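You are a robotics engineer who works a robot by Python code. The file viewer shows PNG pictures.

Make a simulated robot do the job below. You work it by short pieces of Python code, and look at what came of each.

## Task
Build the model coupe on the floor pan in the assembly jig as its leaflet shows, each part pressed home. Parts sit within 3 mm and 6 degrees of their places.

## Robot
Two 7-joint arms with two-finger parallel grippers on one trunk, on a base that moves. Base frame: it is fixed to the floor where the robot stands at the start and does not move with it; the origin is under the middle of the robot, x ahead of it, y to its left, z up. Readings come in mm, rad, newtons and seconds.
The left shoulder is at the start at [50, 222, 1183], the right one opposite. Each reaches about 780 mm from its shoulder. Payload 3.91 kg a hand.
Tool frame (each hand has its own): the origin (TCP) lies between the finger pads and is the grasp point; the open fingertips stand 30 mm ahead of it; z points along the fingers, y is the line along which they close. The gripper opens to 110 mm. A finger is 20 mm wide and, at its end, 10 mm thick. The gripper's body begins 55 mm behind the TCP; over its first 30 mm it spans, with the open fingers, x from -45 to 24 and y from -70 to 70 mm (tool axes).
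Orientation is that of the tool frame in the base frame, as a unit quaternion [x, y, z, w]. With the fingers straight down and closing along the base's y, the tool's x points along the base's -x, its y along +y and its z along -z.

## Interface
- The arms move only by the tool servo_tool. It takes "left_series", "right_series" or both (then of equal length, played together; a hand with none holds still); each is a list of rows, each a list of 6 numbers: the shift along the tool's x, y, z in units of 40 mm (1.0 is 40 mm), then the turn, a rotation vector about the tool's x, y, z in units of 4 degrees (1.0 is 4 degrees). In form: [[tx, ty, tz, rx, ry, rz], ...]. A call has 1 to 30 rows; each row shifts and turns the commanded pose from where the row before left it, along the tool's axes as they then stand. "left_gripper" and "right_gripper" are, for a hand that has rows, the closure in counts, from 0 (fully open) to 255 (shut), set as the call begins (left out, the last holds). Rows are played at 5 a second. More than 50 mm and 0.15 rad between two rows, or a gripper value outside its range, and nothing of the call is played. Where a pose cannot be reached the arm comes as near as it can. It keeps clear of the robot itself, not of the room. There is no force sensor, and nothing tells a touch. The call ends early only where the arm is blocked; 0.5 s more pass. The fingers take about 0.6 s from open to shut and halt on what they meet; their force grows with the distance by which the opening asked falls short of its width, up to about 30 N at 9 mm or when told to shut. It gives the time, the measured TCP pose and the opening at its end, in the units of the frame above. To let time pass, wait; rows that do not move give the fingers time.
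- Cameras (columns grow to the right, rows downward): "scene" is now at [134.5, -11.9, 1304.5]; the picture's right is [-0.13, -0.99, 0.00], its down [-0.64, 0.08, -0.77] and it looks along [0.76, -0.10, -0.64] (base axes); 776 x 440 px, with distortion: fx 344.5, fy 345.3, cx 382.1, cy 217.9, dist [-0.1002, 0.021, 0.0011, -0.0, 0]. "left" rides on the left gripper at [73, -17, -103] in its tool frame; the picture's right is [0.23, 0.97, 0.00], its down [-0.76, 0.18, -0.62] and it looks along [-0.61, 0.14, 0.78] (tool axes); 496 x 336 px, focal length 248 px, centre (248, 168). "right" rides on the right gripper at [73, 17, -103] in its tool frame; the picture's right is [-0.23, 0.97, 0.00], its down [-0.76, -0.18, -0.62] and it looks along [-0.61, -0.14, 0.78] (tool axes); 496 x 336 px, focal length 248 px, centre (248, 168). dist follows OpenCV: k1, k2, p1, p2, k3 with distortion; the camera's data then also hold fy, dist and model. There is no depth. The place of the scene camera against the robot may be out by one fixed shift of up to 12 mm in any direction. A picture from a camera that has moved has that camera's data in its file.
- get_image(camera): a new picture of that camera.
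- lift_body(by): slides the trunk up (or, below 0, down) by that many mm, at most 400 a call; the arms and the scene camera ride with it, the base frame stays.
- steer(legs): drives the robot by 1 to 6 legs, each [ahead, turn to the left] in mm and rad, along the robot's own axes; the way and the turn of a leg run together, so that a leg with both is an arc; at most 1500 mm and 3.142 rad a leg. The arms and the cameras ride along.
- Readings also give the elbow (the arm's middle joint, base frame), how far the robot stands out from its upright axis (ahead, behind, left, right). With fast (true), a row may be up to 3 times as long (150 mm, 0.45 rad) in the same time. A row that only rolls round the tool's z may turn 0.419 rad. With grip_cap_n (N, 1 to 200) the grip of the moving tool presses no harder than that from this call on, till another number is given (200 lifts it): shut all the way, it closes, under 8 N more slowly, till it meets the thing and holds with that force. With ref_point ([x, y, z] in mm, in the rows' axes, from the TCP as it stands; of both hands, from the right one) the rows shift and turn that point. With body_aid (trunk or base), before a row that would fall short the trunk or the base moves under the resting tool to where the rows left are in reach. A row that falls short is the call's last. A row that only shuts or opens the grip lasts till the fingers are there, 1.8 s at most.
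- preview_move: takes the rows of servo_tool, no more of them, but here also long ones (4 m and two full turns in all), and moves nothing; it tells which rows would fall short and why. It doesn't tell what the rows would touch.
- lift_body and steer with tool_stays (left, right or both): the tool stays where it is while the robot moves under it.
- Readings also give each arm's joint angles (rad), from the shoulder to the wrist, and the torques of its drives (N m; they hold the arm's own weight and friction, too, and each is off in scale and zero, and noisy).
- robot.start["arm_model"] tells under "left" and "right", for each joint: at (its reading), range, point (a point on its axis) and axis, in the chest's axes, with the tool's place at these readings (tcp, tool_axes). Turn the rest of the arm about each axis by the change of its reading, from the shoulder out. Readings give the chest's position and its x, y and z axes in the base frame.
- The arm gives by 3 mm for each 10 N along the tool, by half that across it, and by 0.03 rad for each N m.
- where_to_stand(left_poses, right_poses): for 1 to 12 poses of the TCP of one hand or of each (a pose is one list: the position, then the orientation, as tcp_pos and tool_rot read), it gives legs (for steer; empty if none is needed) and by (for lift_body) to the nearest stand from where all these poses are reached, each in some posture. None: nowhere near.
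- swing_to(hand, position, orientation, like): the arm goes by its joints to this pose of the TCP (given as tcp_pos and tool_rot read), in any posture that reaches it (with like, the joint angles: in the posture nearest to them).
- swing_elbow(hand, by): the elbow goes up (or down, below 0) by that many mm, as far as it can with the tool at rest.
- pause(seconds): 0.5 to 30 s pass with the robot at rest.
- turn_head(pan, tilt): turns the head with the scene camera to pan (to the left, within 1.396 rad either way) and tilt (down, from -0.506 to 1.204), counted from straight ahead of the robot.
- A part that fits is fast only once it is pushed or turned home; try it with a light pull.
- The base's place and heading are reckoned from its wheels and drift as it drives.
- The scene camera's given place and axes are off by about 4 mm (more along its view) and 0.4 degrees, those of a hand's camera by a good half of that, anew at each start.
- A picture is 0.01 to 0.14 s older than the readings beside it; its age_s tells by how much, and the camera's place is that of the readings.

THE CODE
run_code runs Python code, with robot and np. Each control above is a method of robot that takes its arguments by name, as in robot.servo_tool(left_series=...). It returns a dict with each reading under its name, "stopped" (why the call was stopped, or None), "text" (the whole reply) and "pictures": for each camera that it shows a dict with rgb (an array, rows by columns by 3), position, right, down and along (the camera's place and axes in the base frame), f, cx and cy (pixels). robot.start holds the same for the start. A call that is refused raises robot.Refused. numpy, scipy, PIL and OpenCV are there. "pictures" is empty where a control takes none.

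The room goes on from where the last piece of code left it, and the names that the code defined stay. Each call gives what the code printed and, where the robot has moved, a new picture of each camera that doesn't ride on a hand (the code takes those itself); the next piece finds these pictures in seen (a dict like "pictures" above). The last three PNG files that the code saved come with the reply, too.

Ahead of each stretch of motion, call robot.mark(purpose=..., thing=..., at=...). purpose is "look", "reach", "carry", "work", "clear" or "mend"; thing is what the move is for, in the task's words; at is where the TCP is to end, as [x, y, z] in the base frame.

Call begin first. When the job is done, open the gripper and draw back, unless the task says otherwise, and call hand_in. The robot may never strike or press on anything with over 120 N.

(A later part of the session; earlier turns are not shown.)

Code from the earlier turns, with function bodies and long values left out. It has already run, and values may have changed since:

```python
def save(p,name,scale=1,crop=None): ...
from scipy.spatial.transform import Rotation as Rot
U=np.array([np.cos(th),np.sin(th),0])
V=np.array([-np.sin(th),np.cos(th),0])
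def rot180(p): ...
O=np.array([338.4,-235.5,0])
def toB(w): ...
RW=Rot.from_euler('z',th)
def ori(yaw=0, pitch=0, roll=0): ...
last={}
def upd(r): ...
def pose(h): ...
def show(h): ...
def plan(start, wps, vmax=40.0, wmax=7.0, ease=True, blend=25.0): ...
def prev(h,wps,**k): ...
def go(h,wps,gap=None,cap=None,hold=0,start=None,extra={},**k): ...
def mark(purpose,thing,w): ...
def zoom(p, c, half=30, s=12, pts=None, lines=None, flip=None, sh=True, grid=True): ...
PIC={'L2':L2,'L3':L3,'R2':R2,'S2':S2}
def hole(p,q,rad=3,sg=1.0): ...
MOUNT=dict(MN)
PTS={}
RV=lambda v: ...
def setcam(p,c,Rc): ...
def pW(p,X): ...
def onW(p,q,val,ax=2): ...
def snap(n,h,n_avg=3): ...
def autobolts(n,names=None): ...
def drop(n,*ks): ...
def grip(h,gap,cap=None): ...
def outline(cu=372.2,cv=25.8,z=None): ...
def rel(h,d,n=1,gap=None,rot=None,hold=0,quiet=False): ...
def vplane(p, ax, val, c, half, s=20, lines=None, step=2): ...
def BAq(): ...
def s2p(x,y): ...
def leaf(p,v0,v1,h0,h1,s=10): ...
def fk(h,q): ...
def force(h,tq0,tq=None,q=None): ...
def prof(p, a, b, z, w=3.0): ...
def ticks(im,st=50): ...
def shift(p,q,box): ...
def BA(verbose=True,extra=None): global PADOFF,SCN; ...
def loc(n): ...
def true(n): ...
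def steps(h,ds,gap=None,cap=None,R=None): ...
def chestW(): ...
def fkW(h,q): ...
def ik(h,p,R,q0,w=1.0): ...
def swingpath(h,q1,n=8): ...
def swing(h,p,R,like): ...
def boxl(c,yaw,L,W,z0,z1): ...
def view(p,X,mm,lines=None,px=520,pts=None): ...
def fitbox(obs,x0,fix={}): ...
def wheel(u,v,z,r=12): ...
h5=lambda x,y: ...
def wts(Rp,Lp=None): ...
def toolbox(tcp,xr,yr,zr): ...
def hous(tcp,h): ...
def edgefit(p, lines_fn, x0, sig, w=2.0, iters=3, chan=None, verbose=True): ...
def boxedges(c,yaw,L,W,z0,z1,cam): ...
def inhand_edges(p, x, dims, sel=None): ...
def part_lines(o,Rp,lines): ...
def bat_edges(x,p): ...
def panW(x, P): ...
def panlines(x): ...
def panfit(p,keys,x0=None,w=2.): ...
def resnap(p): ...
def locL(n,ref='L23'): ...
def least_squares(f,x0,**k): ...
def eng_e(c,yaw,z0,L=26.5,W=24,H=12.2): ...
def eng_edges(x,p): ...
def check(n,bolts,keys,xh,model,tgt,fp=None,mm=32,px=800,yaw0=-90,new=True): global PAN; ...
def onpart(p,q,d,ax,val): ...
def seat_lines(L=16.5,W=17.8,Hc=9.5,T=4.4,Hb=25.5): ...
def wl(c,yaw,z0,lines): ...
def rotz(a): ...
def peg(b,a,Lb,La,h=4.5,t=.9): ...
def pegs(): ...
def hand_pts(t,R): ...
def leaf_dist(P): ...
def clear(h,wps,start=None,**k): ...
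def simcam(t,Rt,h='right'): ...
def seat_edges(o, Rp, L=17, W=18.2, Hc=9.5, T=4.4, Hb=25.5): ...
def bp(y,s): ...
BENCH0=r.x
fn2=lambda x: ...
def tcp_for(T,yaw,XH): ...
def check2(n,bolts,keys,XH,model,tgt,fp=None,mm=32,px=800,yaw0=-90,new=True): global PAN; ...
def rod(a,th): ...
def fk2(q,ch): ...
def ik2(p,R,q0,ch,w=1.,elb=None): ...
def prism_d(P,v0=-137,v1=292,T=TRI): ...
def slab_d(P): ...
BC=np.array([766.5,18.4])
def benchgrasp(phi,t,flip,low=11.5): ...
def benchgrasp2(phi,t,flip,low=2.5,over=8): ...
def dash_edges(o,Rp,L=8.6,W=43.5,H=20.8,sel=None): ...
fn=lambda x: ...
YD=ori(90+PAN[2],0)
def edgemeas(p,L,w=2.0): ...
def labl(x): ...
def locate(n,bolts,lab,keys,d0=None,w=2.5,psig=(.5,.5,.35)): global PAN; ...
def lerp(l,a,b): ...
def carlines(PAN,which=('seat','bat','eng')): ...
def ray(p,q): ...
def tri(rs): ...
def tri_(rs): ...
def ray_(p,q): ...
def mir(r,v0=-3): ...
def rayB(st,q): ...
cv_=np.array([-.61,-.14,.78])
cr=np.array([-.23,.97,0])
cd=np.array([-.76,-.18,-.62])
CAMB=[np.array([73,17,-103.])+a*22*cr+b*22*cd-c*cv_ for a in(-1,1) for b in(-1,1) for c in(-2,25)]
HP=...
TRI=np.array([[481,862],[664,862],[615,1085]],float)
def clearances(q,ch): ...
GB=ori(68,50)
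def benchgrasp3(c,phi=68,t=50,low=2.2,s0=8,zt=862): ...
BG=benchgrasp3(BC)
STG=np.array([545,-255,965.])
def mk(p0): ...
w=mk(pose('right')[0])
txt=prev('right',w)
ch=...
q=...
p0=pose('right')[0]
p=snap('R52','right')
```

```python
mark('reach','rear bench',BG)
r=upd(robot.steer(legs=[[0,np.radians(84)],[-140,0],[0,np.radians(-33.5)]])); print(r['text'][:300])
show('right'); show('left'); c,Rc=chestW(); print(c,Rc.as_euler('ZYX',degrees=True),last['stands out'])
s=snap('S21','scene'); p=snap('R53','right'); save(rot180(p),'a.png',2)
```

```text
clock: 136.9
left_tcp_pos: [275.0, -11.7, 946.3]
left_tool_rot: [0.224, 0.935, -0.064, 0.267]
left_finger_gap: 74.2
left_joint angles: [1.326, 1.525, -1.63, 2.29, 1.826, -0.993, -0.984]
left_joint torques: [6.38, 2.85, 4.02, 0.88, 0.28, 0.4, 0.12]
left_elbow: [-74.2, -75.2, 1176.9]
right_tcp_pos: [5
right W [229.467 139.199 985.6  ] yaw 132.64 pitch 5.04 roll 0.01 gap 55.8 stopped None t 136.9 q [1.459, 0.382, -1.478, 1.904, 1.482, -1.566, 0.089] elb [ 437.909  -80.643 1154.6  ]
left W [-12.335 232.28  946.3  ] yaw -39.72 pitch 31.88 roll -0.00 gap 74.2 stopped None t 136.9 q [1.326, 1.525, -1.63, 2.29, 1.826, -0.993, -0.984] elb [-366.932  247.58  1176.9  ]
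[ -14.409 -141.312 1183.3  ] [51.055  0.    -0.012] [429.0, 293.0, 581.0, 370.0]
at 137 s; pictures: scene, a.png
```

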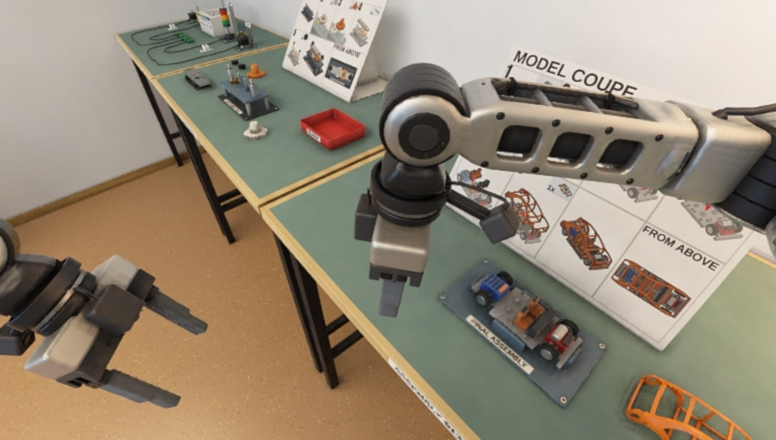

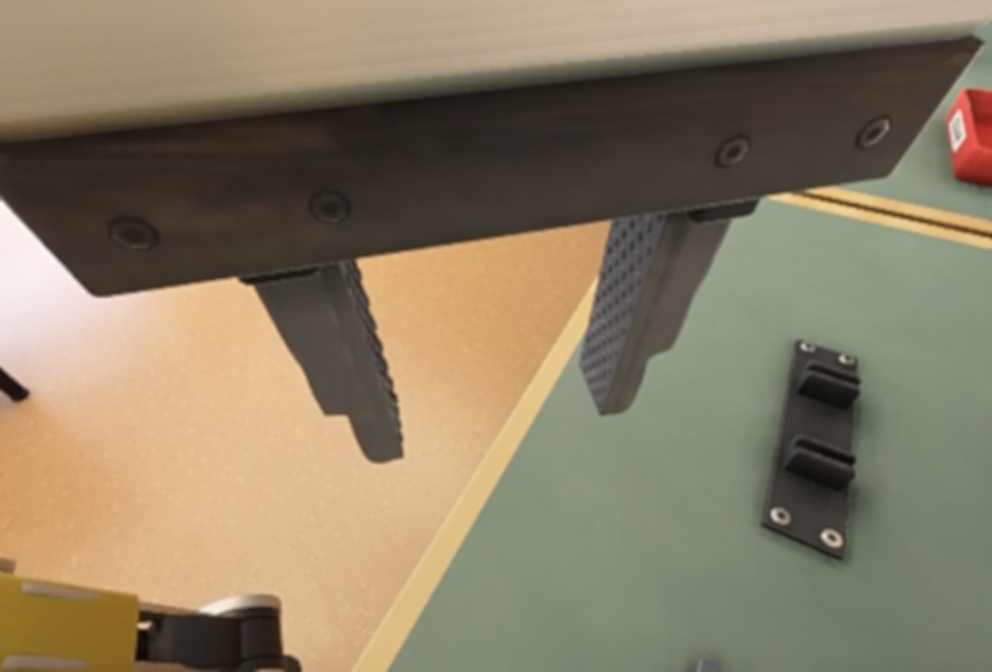

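```python
s=PIC['S21']; p=PIC['R53']
print({k:PTS[k].round(1) for k in PTS})
for k in ['jBL','jBR','jFL','jFR']: print(k,pW(s,PTS[k])[0].round(1))
for k in PTS:
    if k[0]=='r' and len(k)==3: print(k,pW(p,PTS[k])[0].round(1))
save(zoom(s,(523,332),90,6,pts=pW(s,np.array([PTS[k] for k in ['jBL','jBR','jFL','jFR']]))),'a.png',1)
save(zoom(p,(90,112),60,8,pts=pW(p,np.array([PTS[k] for k in PTS if k[0]=='r' and len(k)==3]))),'b.png',1)
```

```text
{'jBL': array([424.1, 124.9, 868.2]), 'jBR': array([423.5, -73.5, 868.2]), 'jFL': array([320.1, 125.3, 868.2]), 'rBL': array([353.2, 313.4, 868.2]), 'rBR': array([352.3, 200.2, 868.2]), 'rFL': array([332.9, 313. , 868.2]), 'rFR': array([332.4, 200.3, 868.2]), 'jFR': array([319.4, -73.2, 868.2])}
jBL [489.2 261.4]
jBR [604.3 349.3]
jFL [444.6 296.4]
jFR [563.9 403.3]
rBL [ 68.5 153.8]
rBR [79.  62.3]
rFL [ 88.8 160.2]
rFR [104.8  74. ]
at 137 s; pictures: a.png, b.png
```

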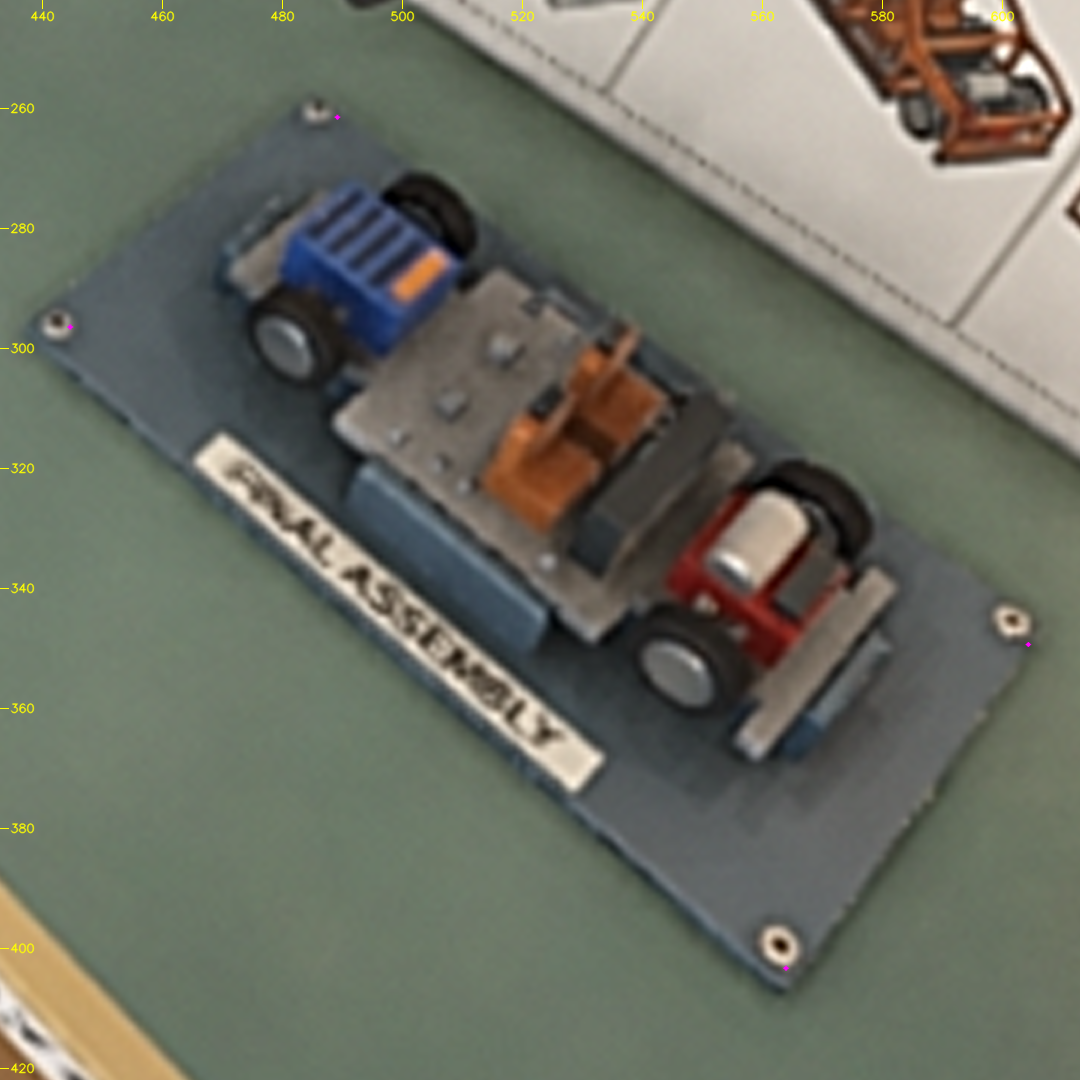

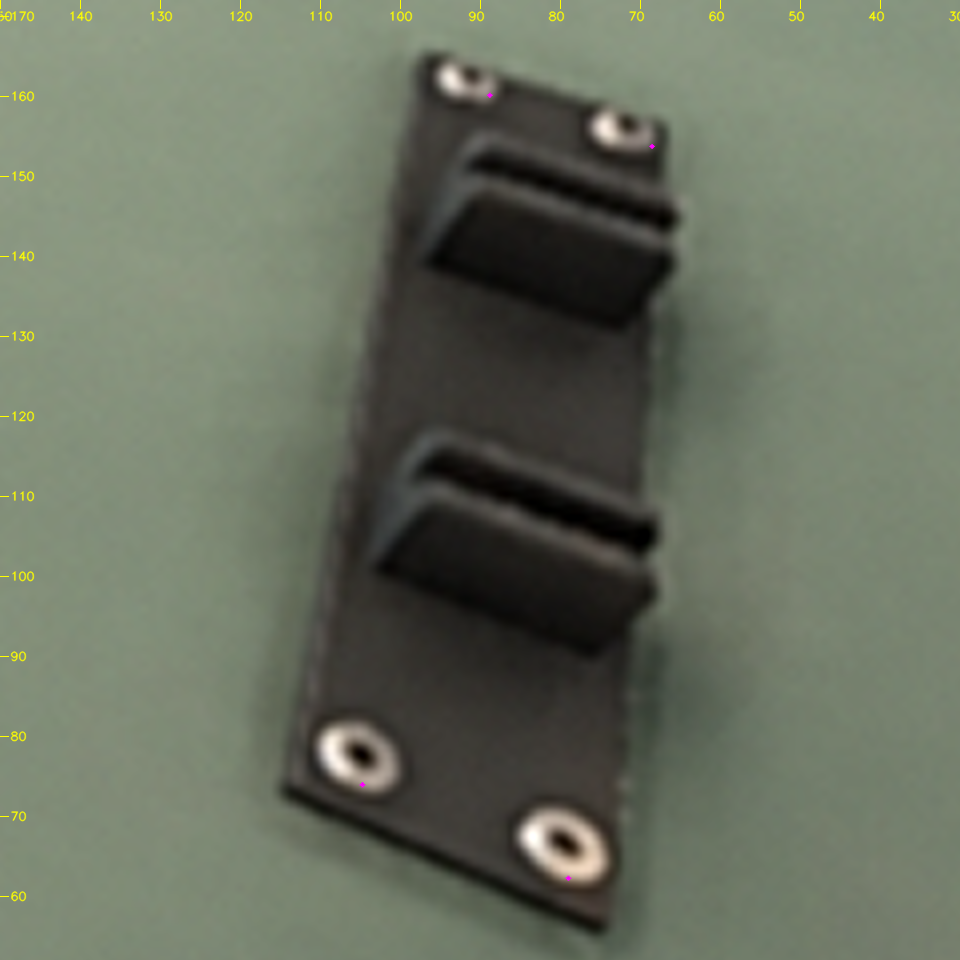

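```python
print(SCN[0],np.degrees(SCN[1].as_rotvec()),O,U,V,RW.as_euler('ZYX'))
SCN0=(SCN[0].copy(),SCN[1])
def scn_update():
    global SCN
    h=chestW()[1].as_euler('ZYX')[0]-np.radians(.55); SCN=(Rot.from_euler('z',h).apply(SCN0[0]),SCN0[1])
scn_update(); setcam(s,s['given'][0]+SCN[0],s['given'][1]*SCN[1])
obs=[(s,'jBL',(485.8,259.8)),(s,'jBR',(601.5,345.3)),(s,'jFL',(442.5,295.6)),(s,'jFR',(562.8,399.3)),(p,'rBL',(71.5,156.5)),(p,'rFL',(91,162.7)),(p,'rBR',(79.5,66.7)),(p,'rFR',(104.8,77.8))]
A=[];Bp=[]
for pic,k,q in obs:
    q2=hole(pic,np.array(q),2,1.0); X=onW(pic,q2,868.2,2); A.append(X[:2]); Bp.append(PTS[k][:2]); print(k,(X-PTS[k]).round(1))
```

```text
[-1.893 -0.665 -3.953] [-0.209  0.177  0.252] [ 338.4 -235.5    0. ] [0.975 0.221 0.   ] [-0.221  0.975  0.   ] [0.223 0.    0.   ]
jBL [ 1.6  5.3 -0. ]
jBR [ 4.4  4.1 -0. ]
jFL [ 0.4  2.5 -0. ]
jFR [4.4 1.9 0. ]
rBL [-3.1  3.2 -0. ]
rFL [-2.7  3.3  0. ]
rBR [-0.7  3.8 -0. ]
rFR [-0.6  3.4 -0. ]
at 137 s; pictures: none, as the robot has not moved
```

```python
def reanchor(A,Bp,w=None):
    # A: observed in the present W, Bp: true. Redefine W so that observed -> true
    global O,U,V,RW
    A=np.array(A);Bp=np.array(Bp); a=A-A.mean(0); b=Bp-Bp.mean(0)
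    d=np.arctan2((b[:,0]*a[:,1]-b[:,1]*a[:,0]).sum(),(a*b).sum()); R2=np.array([[np.cos(d),-np.sin(d)],[np.sin(d),np.cos(d)]]); t=A.mean(0)-R2@Bp.mean(0)
    print('rot %.2f deg'%np.degrees(d),'t',t.round(2),'res',(Bp@R2.T+t-A).round(1).tolist())
    O=toB([t[0],t[1],0]); RW=RW*Rot.from_euler('z',d); U=RW.apply([1,0,0]); V=RW.apply([0,1,0])
WOLD=(O.copy(),U.copy(),V.copy(),RW)
reanchor(A,Bp)
show('right'); c,Rc=chestW(); print(c,Rc.as_euler('ZYX',degrees=True))
ch=[c[0],c[1],c[2]-175,Rc.as_euler('ZYX',degrees=True)[0]]
q=np.array(last['right_joint angles']); p0,R0_=pose('right')
for dz in (-60,-120,-175):
    q,e=ik2(p0,R0_,q,[c[0],c[1],c[2]+dz,ch[3]],w=.5); print(dz,q.round(2),round(e,1),fk2(q,[c[0],c[1],c[2]+dz,ch[3]])[0][3].round(0))
for x,R in [(np.array([340,20,985]),ori(112,15)),(np.array([450,-150,975]),ori(90,32)),(np.array([560,-230,955]),ori(72,47)),(np.array([680,-190,930]),GB),(np.array([735,-70,912]),GB),(BG,GB)]:
    q,e=ik2(x,R,q,ch,w=.5); print(x,q.round(2),round(e,1),fk2(q,ch)[0][3].round(0),{k:round(v) for k,v in clearances(q,ch).items()})
```

```text
rot 1.08 deg t [ 3.18 -3.26] res [[-0.9, -0.6], [0.1, 0.6], [0.4, 0.2], [0.1, 0.8], [0.3, 0.1], [-0.1, -0.3], [0.0, -0.4], [-0.1, -0.5]]
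right W [228.927 138.17  985.6  ] yaw 131.56 pitch 5.04 roll 0.01 gap 55.8 stopped None t 136.9 q [1.459, 0.382, -1.478, 1.904, 1.482, -1.566, 0.089] elb [ 433.189  -85.561 1154.6  ]
[ -20.191 -137.695 1183.3  ] [49.975  0.    -0.012]
-60 [ 1.56  0.37 -1.39  1.89  1.61 -1.66  0.09] 0.0 [ 434.  -82. 1124.]
-120 [ 1.67  0.35 -1.3   1.83  1.73 -1.75  0.09] 0.0 [ 429.  -78. 1096.]
-175 [ 1.77  0.32 -1.23  1.74  1.83 -1.83  0.08] 0.0 [ 421.  -74. 1071.]
[340  20 985] [ 1.69  0.96 -1.09  2.12  1.91 -1.75  0.16] 0.0 [ 479. -254. 1039.] {'slab': 87, 'strut': 144, 'wall': 282, 'table': 84, 'nb': 230}
[ 450 -150  975] [ 1.82  1.89 -1.25  2.22  2.03 -1.52 -0.27] 0.0 [ 356. -485.  996.] {'slab': 63, 'strut': 122, 'wall': 309, 'table': 72, 'nb': 226}
[ 560 -230  955] [ 1.89  2.12 -1.46  1.94  1.98 -1.28 -0.54] 0.0 [ 301. -513.  967.] {'slab': 101, 'strut': 182, 'wall': 209, 'table': 43, 'nb': 150}
[ 680 -190  930] [ 1.84  1.79 -1.63  1.51  2.02 -1.06 -0.68] 0.0 [ 380. -465.  995.] {'slab': 68, 'strut': 138, 'wall': 93, 'table': 53, 'nb': 115}
[735 -70 912] [ 1.73  1.4  -1.68  1.24  2.06 -0.88 -0.65] 0.0 [ 449. -376. 1017.] {'slab': 57, 'strut': 30, 'wall': 38, 'table': 35, 'nb': 160}
[763.296  10.469 891.144] [ 1.63  1.12 -1.66  0.95  2.13 -0.82 -0.7 ] 0.0 [ 476. -295. 1016.] {'slab': 15, 'strut': 21, 'wall': 10, 'table': 14, 'nb': 195}
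at 137 s; pictures: none, as the robot has not moved
```

```python
r=upd(robot.lift_body(by=-165,tool_stays='right')); print(r['stopped'])
show('right'); show('left'); c,Rc=chestW(); print(c,Rc.as_euler('ZYX',degrees=True),last['stands out'])
def chnow(): c,Rc=chestW(); return [c[0],c[1],c[2],Rc.as_euler('ZYX',degrees=True)[0]]
STG=np.array([712,-135,918.])
wps=[(np.array([345,15,985]),ori(112,15)),(np.array([450,-150,980]),ori(90,32)),(np.array([565,-215,955]),ori(72,47)),(np.array([670,-190,930]),GB),(STG,GB)]
clear('right',wps); print(prev('right',wps+[(BG,GB)]))
def sim(wps,q=None,ch=None,w=.5):
    q=np.array(last['right_joint angles']) if q is None else q; ch=ch or chnow()
    for x,R in plan(pose('right'),wps):
        q,e=ik2(x,R,q,ch,w=w); print(x.round(0),q.round(2),round(e,1),fk2(q,ch)[0][3].round(0),{k:round(v) for k,v in clearances(q,ch).items()})
sim(wps+[(BG,GB)])
```

```text
None
right W [229.39  137.541 987.4  ] yaw 131.45 pitch 5.04 roll 0.01 gap 55.8 stopped None t 139.9 q [1.751, 0.321, -1.246, 1.759, 1.815, -1.82, 0.084] elb [ 420.206  -75.56  1075.9  ]
left W [-10.324 235.091 780.4  ] yaw -40.80 pitch 31.88 roll -0.00 gap 74.2 stopped None t 139.9 q [1.384, 1.525, -1.689, 2.29, 1.827, -0.99, -0.984] elb [-363.119  258.773 1009.3  ]
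[ -19.488 -137.766 1018.7  ] [49.95  -0.011  0.005] [429.0, 293.0, 581.0, 358.0]
min leaflet clearance 18 at [ 498. -177.  970.]
every row is in reach
[243. 123. 987.] [ 1.74  0.4  -1.23  1.82  1.82 -1.81  0.11] 0.0 [ 435.  -93. 1073.] {'slab': 85, 'strut': 91, 'wall': 326, 'table': 95, 'nb': 389}
[269.  95. 987.] [ 1.72  0.55 -1.19  1.94  1.84 -1.8   0.16] 0.0 [ 456. -133. 1065.] {'slab': 62, 'strut': 87, 'wall': 305, 'table': 95, 'nb': 344}
[296.  67. 986.] [ 1.7   0.7  -1.16  2.03  1.85 -1.78  0.17] 0.0 [ 471. -176. 1056.] {'slab': 52, 'strut': 103, 'wall': 290, 'table': 95, 'nb': 300}
[323.  39. 985.] [ 1.67  0.86 -1.12  2.1   1.87 -1.76  0.17] 0.0 [ 479. -222. 1048.] {'slab': 67, 'strut': 131, 'wall': 282, 'table': 95, 'nb': 257}
[348.  10. 985.] [ 1.65  1.02 -1.08  2.15  1.89 -1.74  0.14] 0.0 [ 479. -271. 1041.] {'slab': 100, 'strut': 137, 'wall': 282, 'table': 95, 'nb': 219}
[369. -23. 984.] [ 1.62  1.21 -1.04  2.22  1.92 -1.68  0.09] 0.0 [ 469. -327. 1035.] {'slab': 118, 'strut': 119, 'wall': 292, 'table': 95, 'nb': 189}
[390. -56. 983.] [ 1.6   1.41 -1.02  2.26  1.95 -1.61  0.01] 0.0 [ 446. -382. 1031.] {'slab': 100, 'strut': 106, 'wall': 315, 'table': 95, 'nb': 179}
[411. -88. 982.] [ 1.6   1.61 -1.03  2.28  1.99 -1.54 -0.09] 0.0 [ 414. -431. 1029.] {'slab': 82, 'strut': 104, 'wall': 339, 'table': 95, 'nb': 194}
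[ 432. -121.  981.] [ 1.61  1.79 -1.08  2.26  2.02 -1.48 -0.21] 0.0 [ 377. -469. 1026.] {'slab': 70, 'strut': 106, 'wall': 323, 'table': 95, 'nb': 222}
[ 454. -152.  979.] [ 1.64  1.93 -1.14  2.22  2.05 -1.44 -0.32] 0.0 [ 343. -494. 1021.] {'slab': 63, 'strut': 124, 'wall': 305, 'table': 95, 'nb': 249}
[ 487. -171.  972.] [ 1.65  2.01 -1.22  2.16  2.03 -1.34 -0.41] 0.0 [ 323. -506. 1017.] {'slab': 59, 'strut': 134, 'wall': 274, 'table': 93, 'nb': 236}
[ 520. -190.  965.] [ 1.66  2.07 -1.3   2.08  2.03 -1.25 -0.48] 0.0 [ 310. -512. 1012.] {'slab': 67, 'strut': 148, 'wall': 244, 'table': 88, 'nb': 204}
[ 553. -208.  958.] [ 1.69  2.1  -1.38  1.99  2.03 -1.17 -0.55] 0.0 [ 303. -515. 1007.] {'slab': 85, 'strut': 163, 'wall': 214, 'table': 83, 'nb': 171}
[ 589. -209.  949.] [ 1.69  2.04 -1.44  1.88  2.03 -1.1  -0.59] 0.0 [ 318. -508. 1007.] {'slab': 73, 'strut': 158, 'wall': 181, 'table': 77, 'nb': 150}
[ 626. -201.  941.] [ 1.68  1.95 -1.49  1.75  2.03 -1.04 -0.63] 0.0 [ 342. -494. 1010.] {'slab': 64, 'strut': 148, 'wall': 146, 'table': 66, 'nb': 139}
[ 662. -192.  932.] [ 1.68  1.85 -1.53  1.61  2.05 -1.   -0.68] 0.0 [ 366. -478. 1013.] {'slab': 61, 'strut': 140, 'wall': 110, 'table': 55, 'nb': 124}
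[ 688. -166.  925.] [ 1.67  1.73 -1.56  1.5   2.06 -0.95 -0.69] 0.0 [ 392. -455. 1016.] {'slab': 60, 'strut': 113, 'wall': 85, 'table': 47, 'nb': 126}
[ 712. -135.  918.] [ 1.65  1.61 -1.58  1.39  2.07 -0.92 -0.7 ] 0.0 [ 416. -428. 1019.] {'slab': 58, 'strut': 83, 'wall': 62, 'table': 41, 'nb': 134}
[725. -99. 911.] [ 1.64  1.5  -1.59  1.32  2.06 -0.87 -0.67] 0.0 [ 435. -402. 1021.] {'slab': 52, 'strut': 49, 'wall': 49, 'table': 34, 'nb': 148}
[737. -63. 905.] [ 1.62  1.39 -1.6   1.23  2.06 -0.84 -0.66] 0.0 [ 452. -372. 1021.] {'slab': 56, 'strut': 28, 'wall': 36, 'table': 28, 'nb': 162}
[750. -27. 898.] [ 1.6   1.26 -1.6   1.11  2.07 -0.81 -0.67] 0.0 [ 466. -337. 1021.] {'slab': 37, 'strut': 17, 'wall': 23, 'table': 21, 'nb': 178}
[759.  -0. 893.] [ 1.58  1.16 -1.6   1.    2.09 -0.81 -0.69] 0.0 [ 474. -308. 1019.] {'slab': 22, 'strut': 19, 'wall': 14, 'table': 16, 'nb': 189}
[763.  10. 891.] [ 1.57  1.12 -1.6   0.95  2.1  -0.81 -0.7 ] 0.0 [ 476. -296. 1018.] {'slab': 15, 'strut': 21, 'wall': 10, 'table': 14, 'nb': 195}
at 140 s; pictures: scene
```

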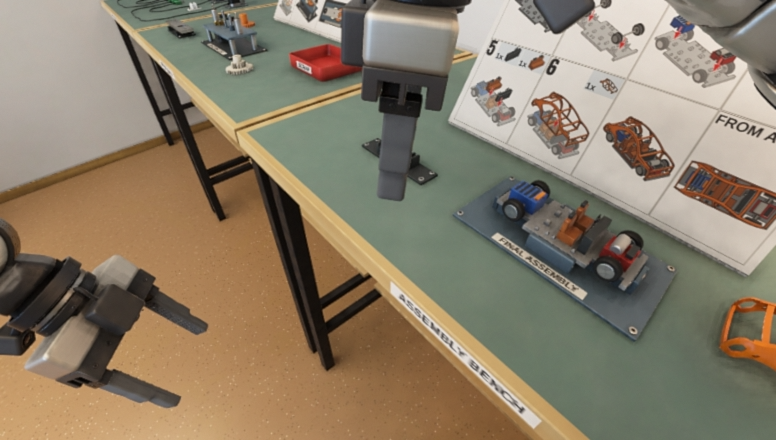

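```python
HP=np.vstack([HP,[[x,y,z] for x in(-10,10) for y,z in((-38,30),(38,30),(-45,0),(45,0),(-45,-30),(45,-30))]])
STG=np.array([738,-62,905.])
wps=[(np.array([340,10,985]),ori(112,15)),(np.array([440,-175,980]),ori(88,32)),(np.array([540,-245,958]),ori(72,46)),(np.array([660,-215,932]),GB),(np.array([712,-135,916]),GB),(STG,GB)]
clear('right',wps); txt=prev('right',wps); print(txt)
q=np.array(last['right_joint angles']); ch=chnow(); mn={}
for x,R in plan(pose('right'),wps,vmax=20):
    q,e=ik2(x,R,q,ch,w=.5)
    for k,v in clearances(q,ch).items(): mn[k]=min(mn.get(k,999),round(v))
print(mn,len(plan(pose('right'),wps)))
if txt.startswith('every') and min(mn.values())>15:
    go('right',wps,gap=58)
    print({k:round(v) for k,v in clearances(np.array(last['right_joint angles']),chnow()).items()})
    p=snap('R54','right'); save(rot180(p),'a.png',2)
```

```text
min leaflet clearance 32 at [ 722. -108.  912.]
every row is in reach
{'slab': 43, 'strut': 28, 'wall': 35, 'table': 16, 'nb': 110} 22
right W [737.422 -60.596 904.5  ] yaw 68.32 pitch 49.98 roll -0.29 gap 57.4 stopped None t 144.7 q [1.595, 1.379, -1.58, 1.218, 2.061, -0.836, -0.668] elb [ 449.913 -368.5   1021.9  ]
   err [-0.578  1.404 -0.5  ] [-0.085 -0.165  0.096] rows 22 tq [11.16, 0.64, 4.73, -0.09, 0.21, 0.61, 0.06]
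{'slab': 55, 'strut': 28, 'wall': 35, 'table': 14, 'nb': 163}
at 145 s; pictures: scene, a.png
```

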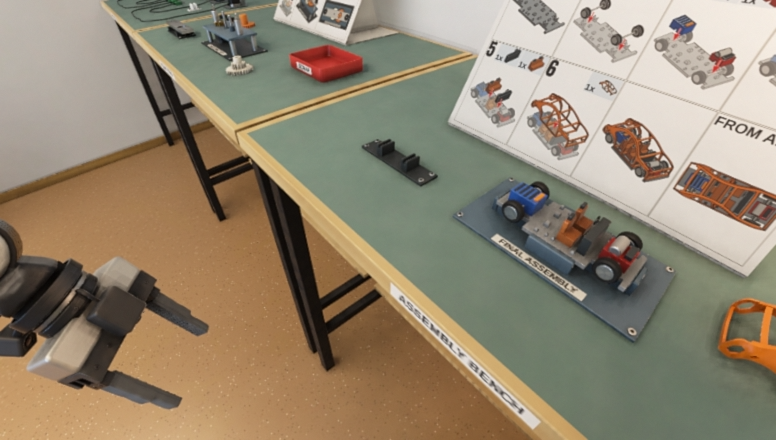

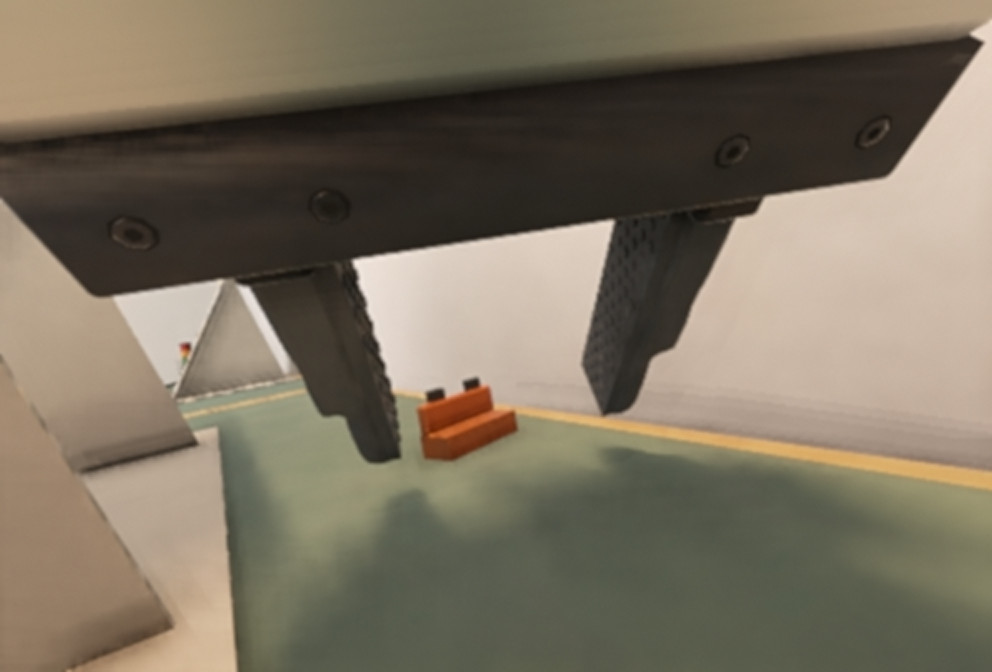

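```python
p=PIC['R54']
def bench_lines(L=16.2,W=41.2,Hc=9,T=4.1,Hb=21.3): return boxl((0,0),0,L,W,0,Hc)+boxl((-L/2+T/2,0),0,T,W,Hc,Hb)[1:]
BEN=bench_lines()
edge=[np.array([[817.7,v,862] for v in np.linspace(-150,300,20)]),np.array([[807.2,v,862] for v in np.linspace(-150,300,20)]),np.array([[672,v,865] for v in np.linspace(-100,292,20)])]
save(view(p,[766.5,18.4,873],34,wl(BC,-71.4,862,BEN),px=1000),'a.png',1)
save(zoom(p,(248,168),248,2.6,lines=[pW(p,l) for l in edge]),'b.png',1)
```

```text
at 145 s; pictures: a.png, b.png
```

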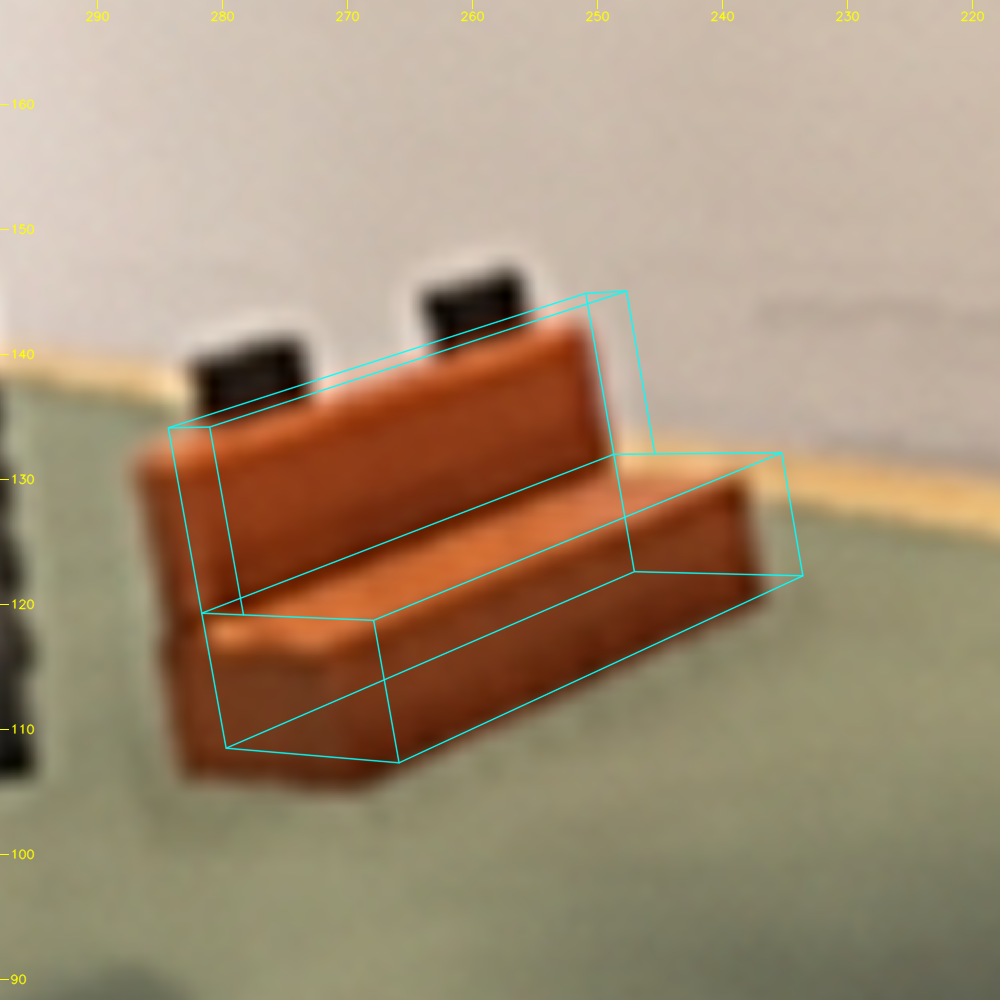

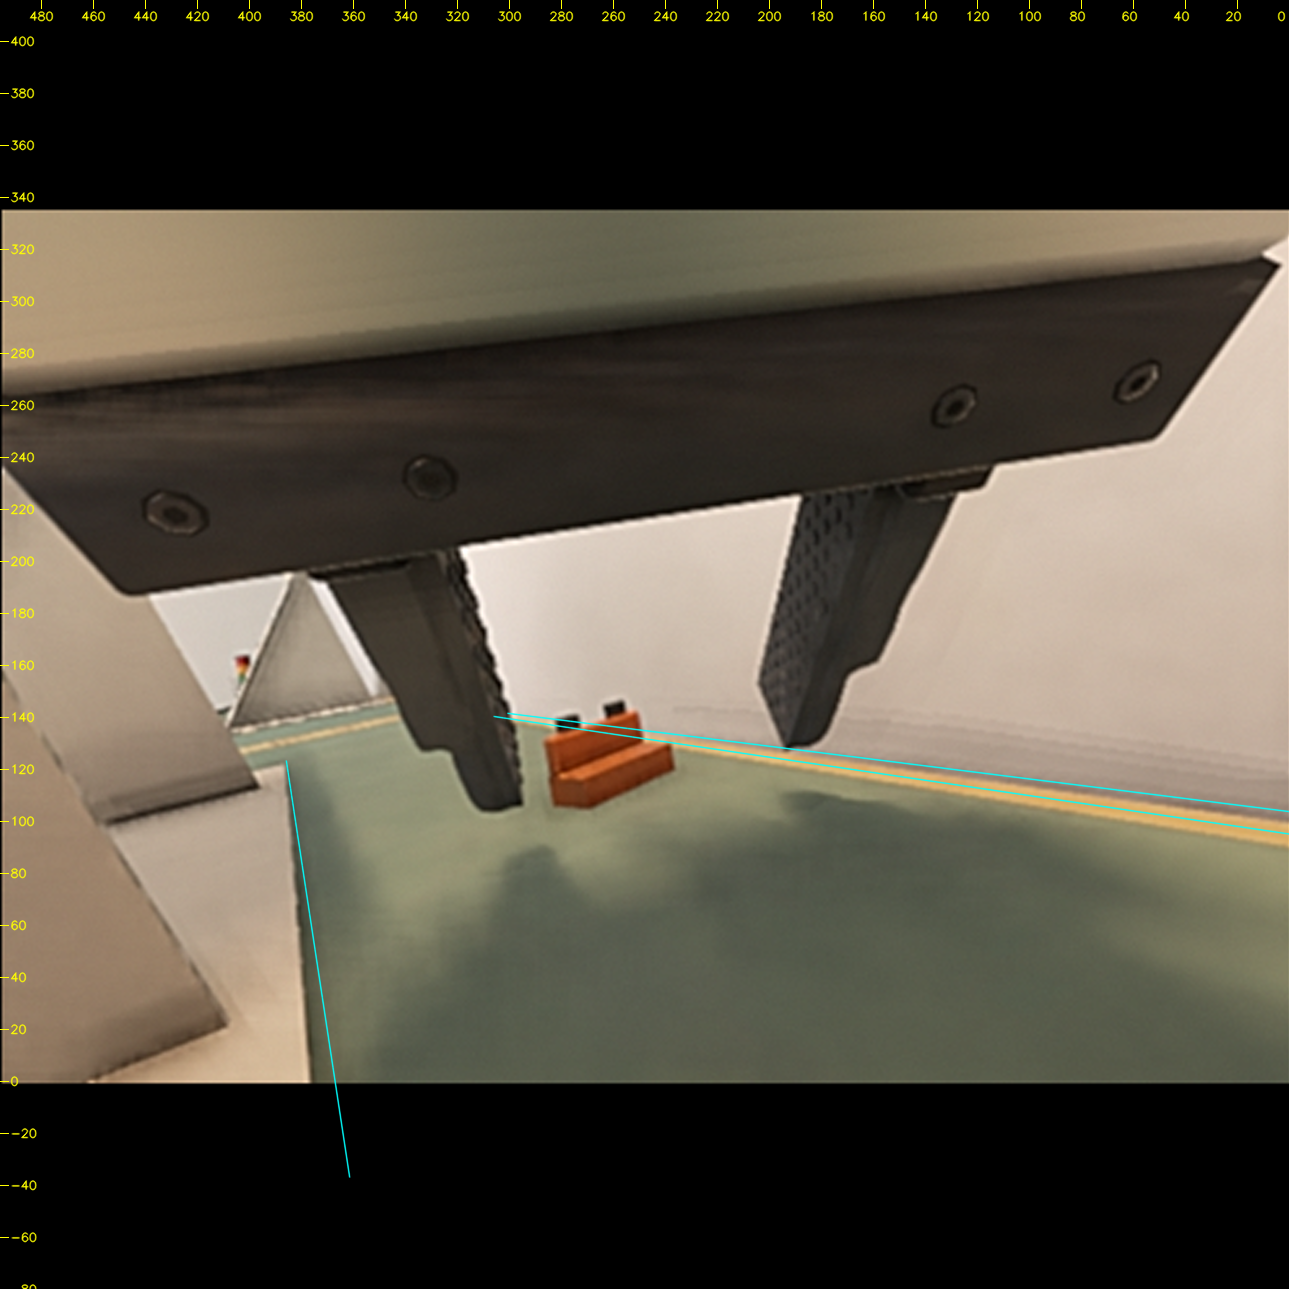

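```python
p=PIC['R54']; t0,R0=p['tcp']; p['tcp0']=p['tcp']
ob54=[((-1,-1,0,0),(283.2,106.1)),((1,-1,0,0),(268.9,104.8)),((1,1,0,0),(236.5,120.3)),((1,1,1,0),(238.2,130.3)),((1,-1,1,0),(270.7,116.3)),((-1,-1,2,0),(287,132.2)),((-1,1,2,1),(251,142.7))]
ob34=[((1,-1,0,0),(471.5,104)),((1,1,0,0),(455.5,133)),((1,-1,1,0),(477,109.5)),((1,1,1,0),(460.5,139.5)),((-1,-1,0,0),(490.5,99.7)),((-1,-1,1,1),(491.5,107)),((-1,1,1,1),(473.5,136.3)),((-1,1,2,1),(480.5,145))]
def seg(u,z,v0,v1): return (np.array([u,v0,z],float),np.array([u,v1,z],float))
def camset(p,x):
    t0,R0=p['tcp0']; t=t0+x[:3]; Rt=R0*RV(x[3:6]); p['tcp']=p['true']=(t,Rt); setcam(p,t+Rt.apply(MOUNT[p['cam']][0]),Rt*MOUNT[p['cam']][1])
LN=[seg(807.2,862,-120,40),seg(817.7,862,-120,60),seg(671.8,865,-70,270)]
x=np.r_[3.5,0,1,0,0,0,BENCH0]
for it in range(3):
    camset(p,x); M=edgemeas(p,LN,2.2)
    def res(y):
        camset(p,y); P=pW(p,np.array([LN[i][0]+t*(LN[i][1]-LN[i][0]) for i,t,q,nn in M]))
        e=np.array([(a-m[2])@m[3] for a,m in zip(P,M)])/1.0
        b=np.concatenate([pW(p,bp(y[6:],s))[0]-q for s,q in ob54]+[pW(PIC['R34'],bp(y[6:],s))[0]-q for s,q in ob34])/.4
        return np.r_[e,b,y[:3]/[4,4,1.2],y[3:6]/.3]
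    r=least_squares(res,x,loss='soft_l1'); x=r.x
camset(p,x); print(x.round(2),'edge rms',np.sqrt(np.mean(r.fun[:len(M)]**2)).round(2),(r.fun[len(M):len(M)+30]*.4).round(1)); BENCH1=x[6:]; D54=x[:6]
BEN=bench_lines(*BENCH1[3:])
save(view(p,[766.5,18.4,873],34,wl(BENCH1[:2],BENCH1[2],862,BEN),px=800),'a.png',1)
save(zoom(p,(248,168),248,2.2,lines=[pW(p,l) for l in edge]),'b.png',1)
print('strut corner',onW(p,(409,22),865,2).round(0),onW(p,(397,113),865,2).round(0))
```

```text
[  2.52  -1.95   1.48  -0.32   0.06   0.15 766.38  18.31 -71.34  16.31  40.91   9.03   4.21  21.37] edge rms 0.25 [-0.6  0.2 -0.   0.2 -0.1  0.1 -0.  -0.   0.3  0.1  0.4 -0.3 -0.5  0.5 -0.3  0.   0.2  0.  -0.   0.6  0.  -0.5  0.  -0.1  0.2 -0.3 -0.2 -0.   0.1
 -0.2]
strut corner [661. -53. 865.] [659. 210. 865.]
at 145 s; pictures: a.png, b.png
```

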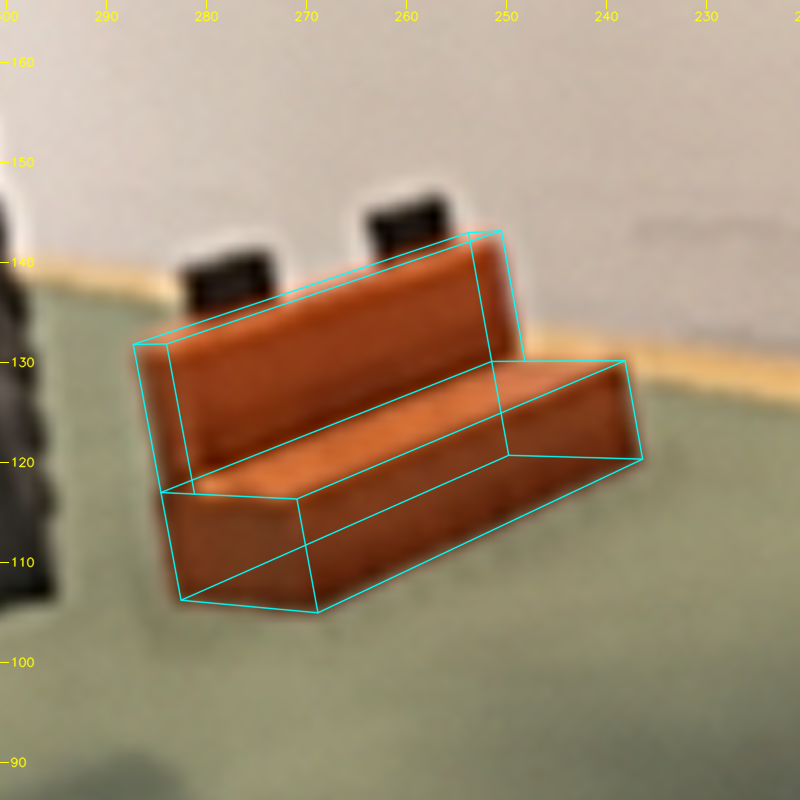

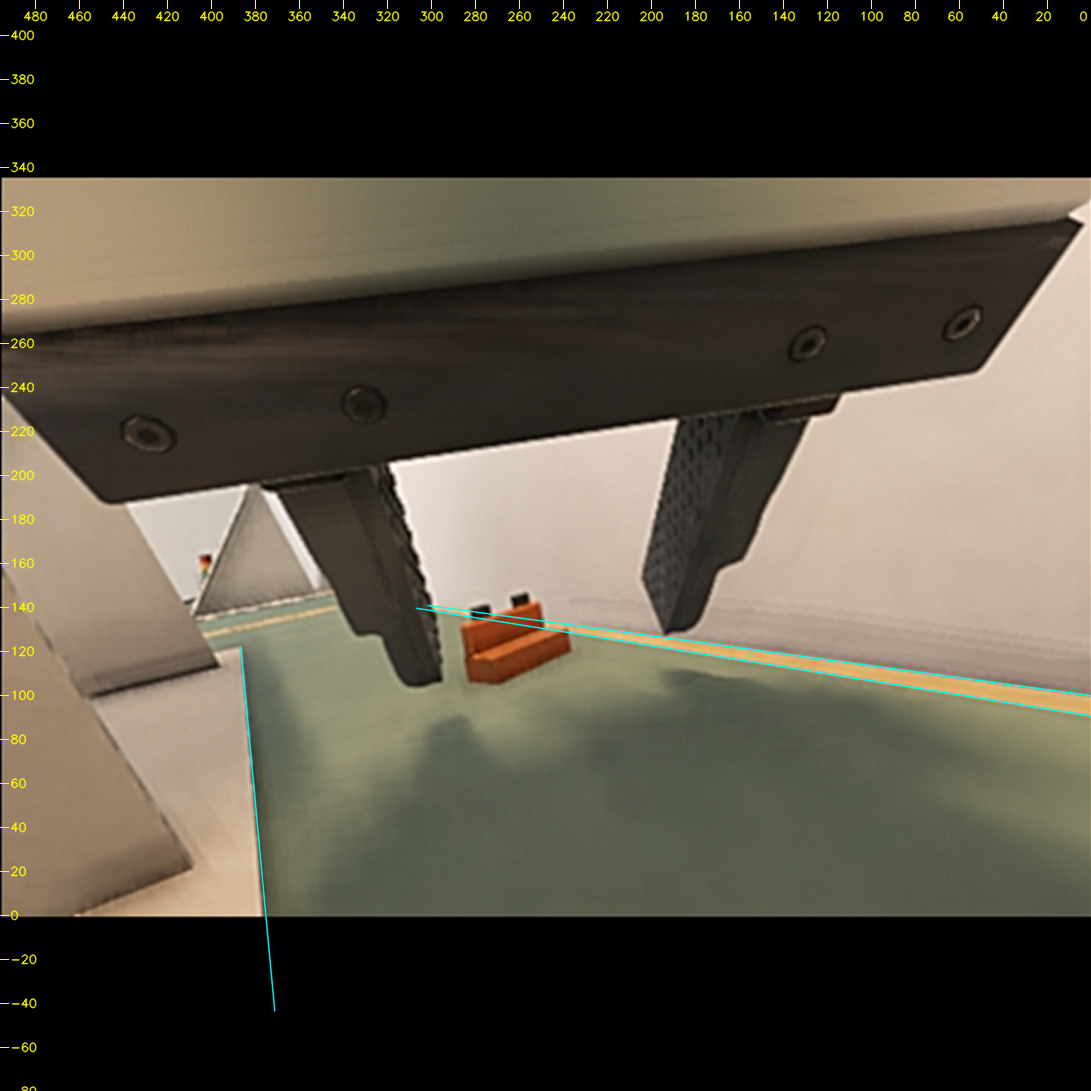

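```python
BG=benchgrasp3(BENCH1[:2]); cur=PIC['R54']['true'][0]; d=BG-cur; print(BG,cur,d)
h=np.array([np.cos(np.radians(68)),np.sin(np.radians(68)),0]); mid=BG-h*32+[0,0,3]
p0=pose('right')[0]; free=last['right_joint torques']
wps=[(p0+mid-cur,pose('right')[1]),(p0+d,pose('right')[1])]
print(prev('right',wps,vmax=18))
go('right',wps,vmax=18)
print({k:round(v) for k,v in clearances(np.array(last['right_joint angles']),chnow()).items()})
p=snap('R55','right'); p['tcp0']=p['tcp']; save(rot180(p),'b.png',2)
camset(p,D54)
save(view(p,[766.5,18.4,873],44,wl(BENCH1[:2],BENCH1[2],862,BEN),px=1000),'a.png',1)
```

```text
[763.171  10.378 891.144] [739.94  -62.544 905.983] [ 23.231  72.922 -14.839]
every row is in reach
right W [759.608  10.973 888.8  ] yaw 68.26 pitch 50.05 roll -0.17 gap 57.4 stopped None t 146.2 q [1.592, 1.126, -1.641, 0.969, 2.122, -0.789, -0.702] elb [ 476.231 -299.804 1017.7  ]
   err [-1.045 -1.353 -0.861] [0.092 0.047 0.037] rows 6 tq [15.33, 1.05, 4.21, -0.21, 0.21, 0.61, 0.06]
{'slab': 14, 'strut': 17, 'wall': 13, 'table': -1, 'nb': 196}
at 146 s; pictures: scene, b.png, a.png
```

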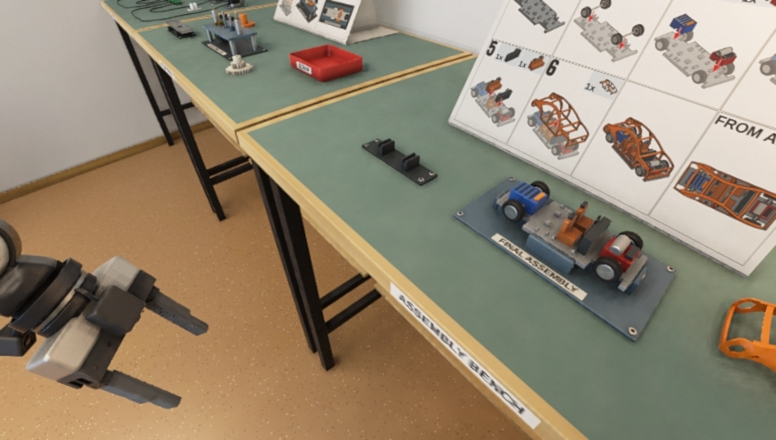

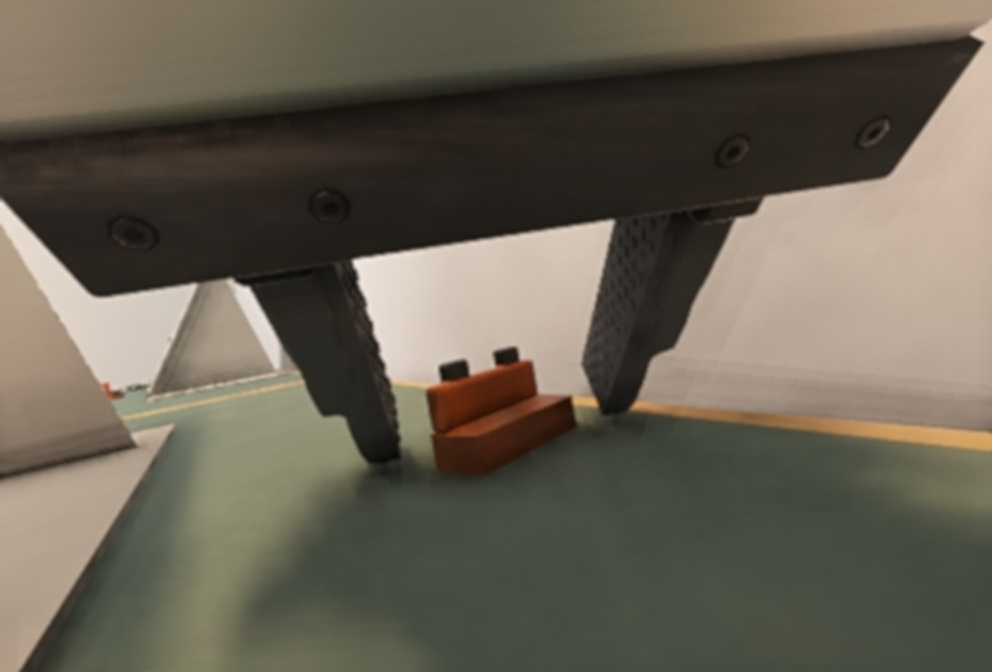

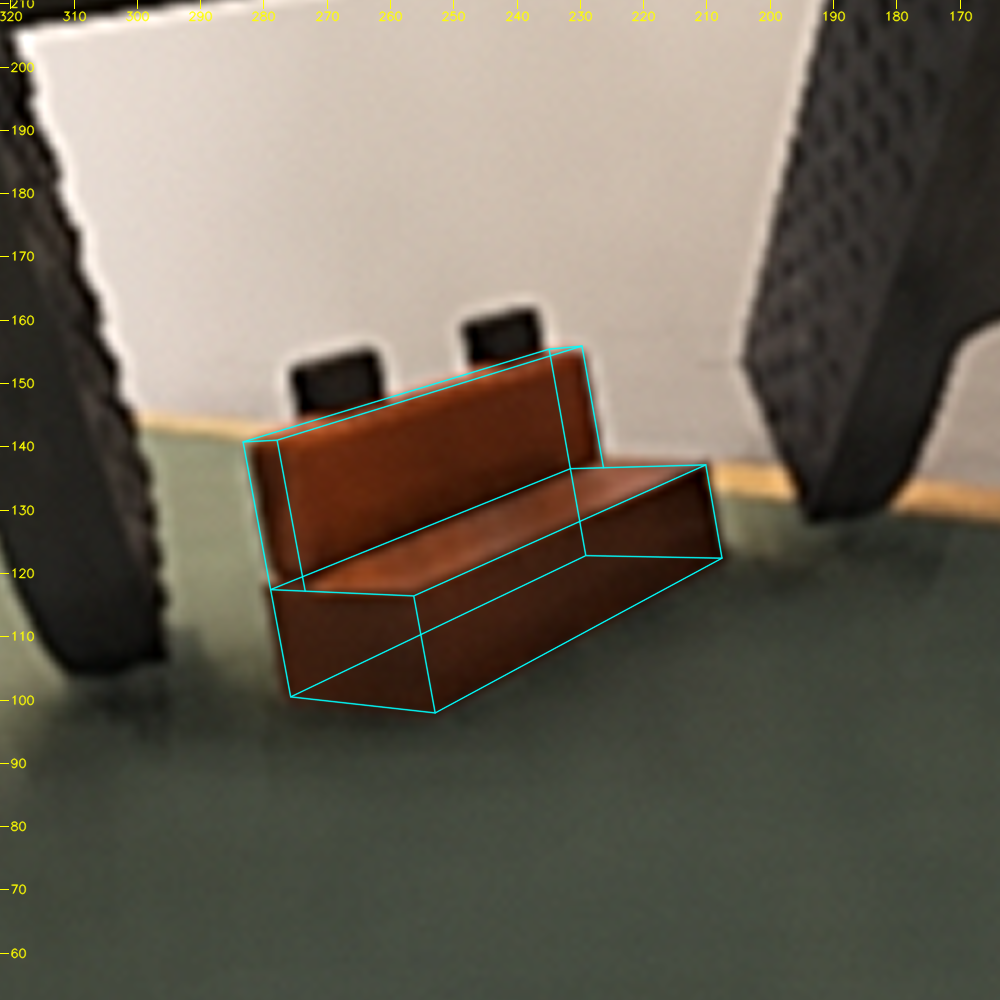

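```python
steps('right',[[1.1,0.2,0],[0,0,0],[0,0,0],[0,0,0],[0,0,0]],gap=0,cap=12,R=GB)
p=snap('R56','right'); p['tcp0']=p['tcp']; camset(p,D54)
save(view(p,[766.5,18.4,873],44,wl(BENCH1[:2],BENCH1[2],862,BEN),px=1000),'a.png',1)
```

```text
right W [762.055  11.708 888.8  ] yaw 68.37 pitch 50.09 roll -0.22 gap 42.3 stopped None t 147.2 q [1.588, 1.119, -1.637, 0.958, 2.124, -0.792, -0.707] elb [ 475.154 -296.654 1022.3  ]
   asked [1.1 0.2 0. ] moved [2.4 0.7 0. ] tq [15.05, 0.15, 4.37, -0.77, 0.37, 0.47, -0.01]
at 147 s; pictures: scene, a.png
```

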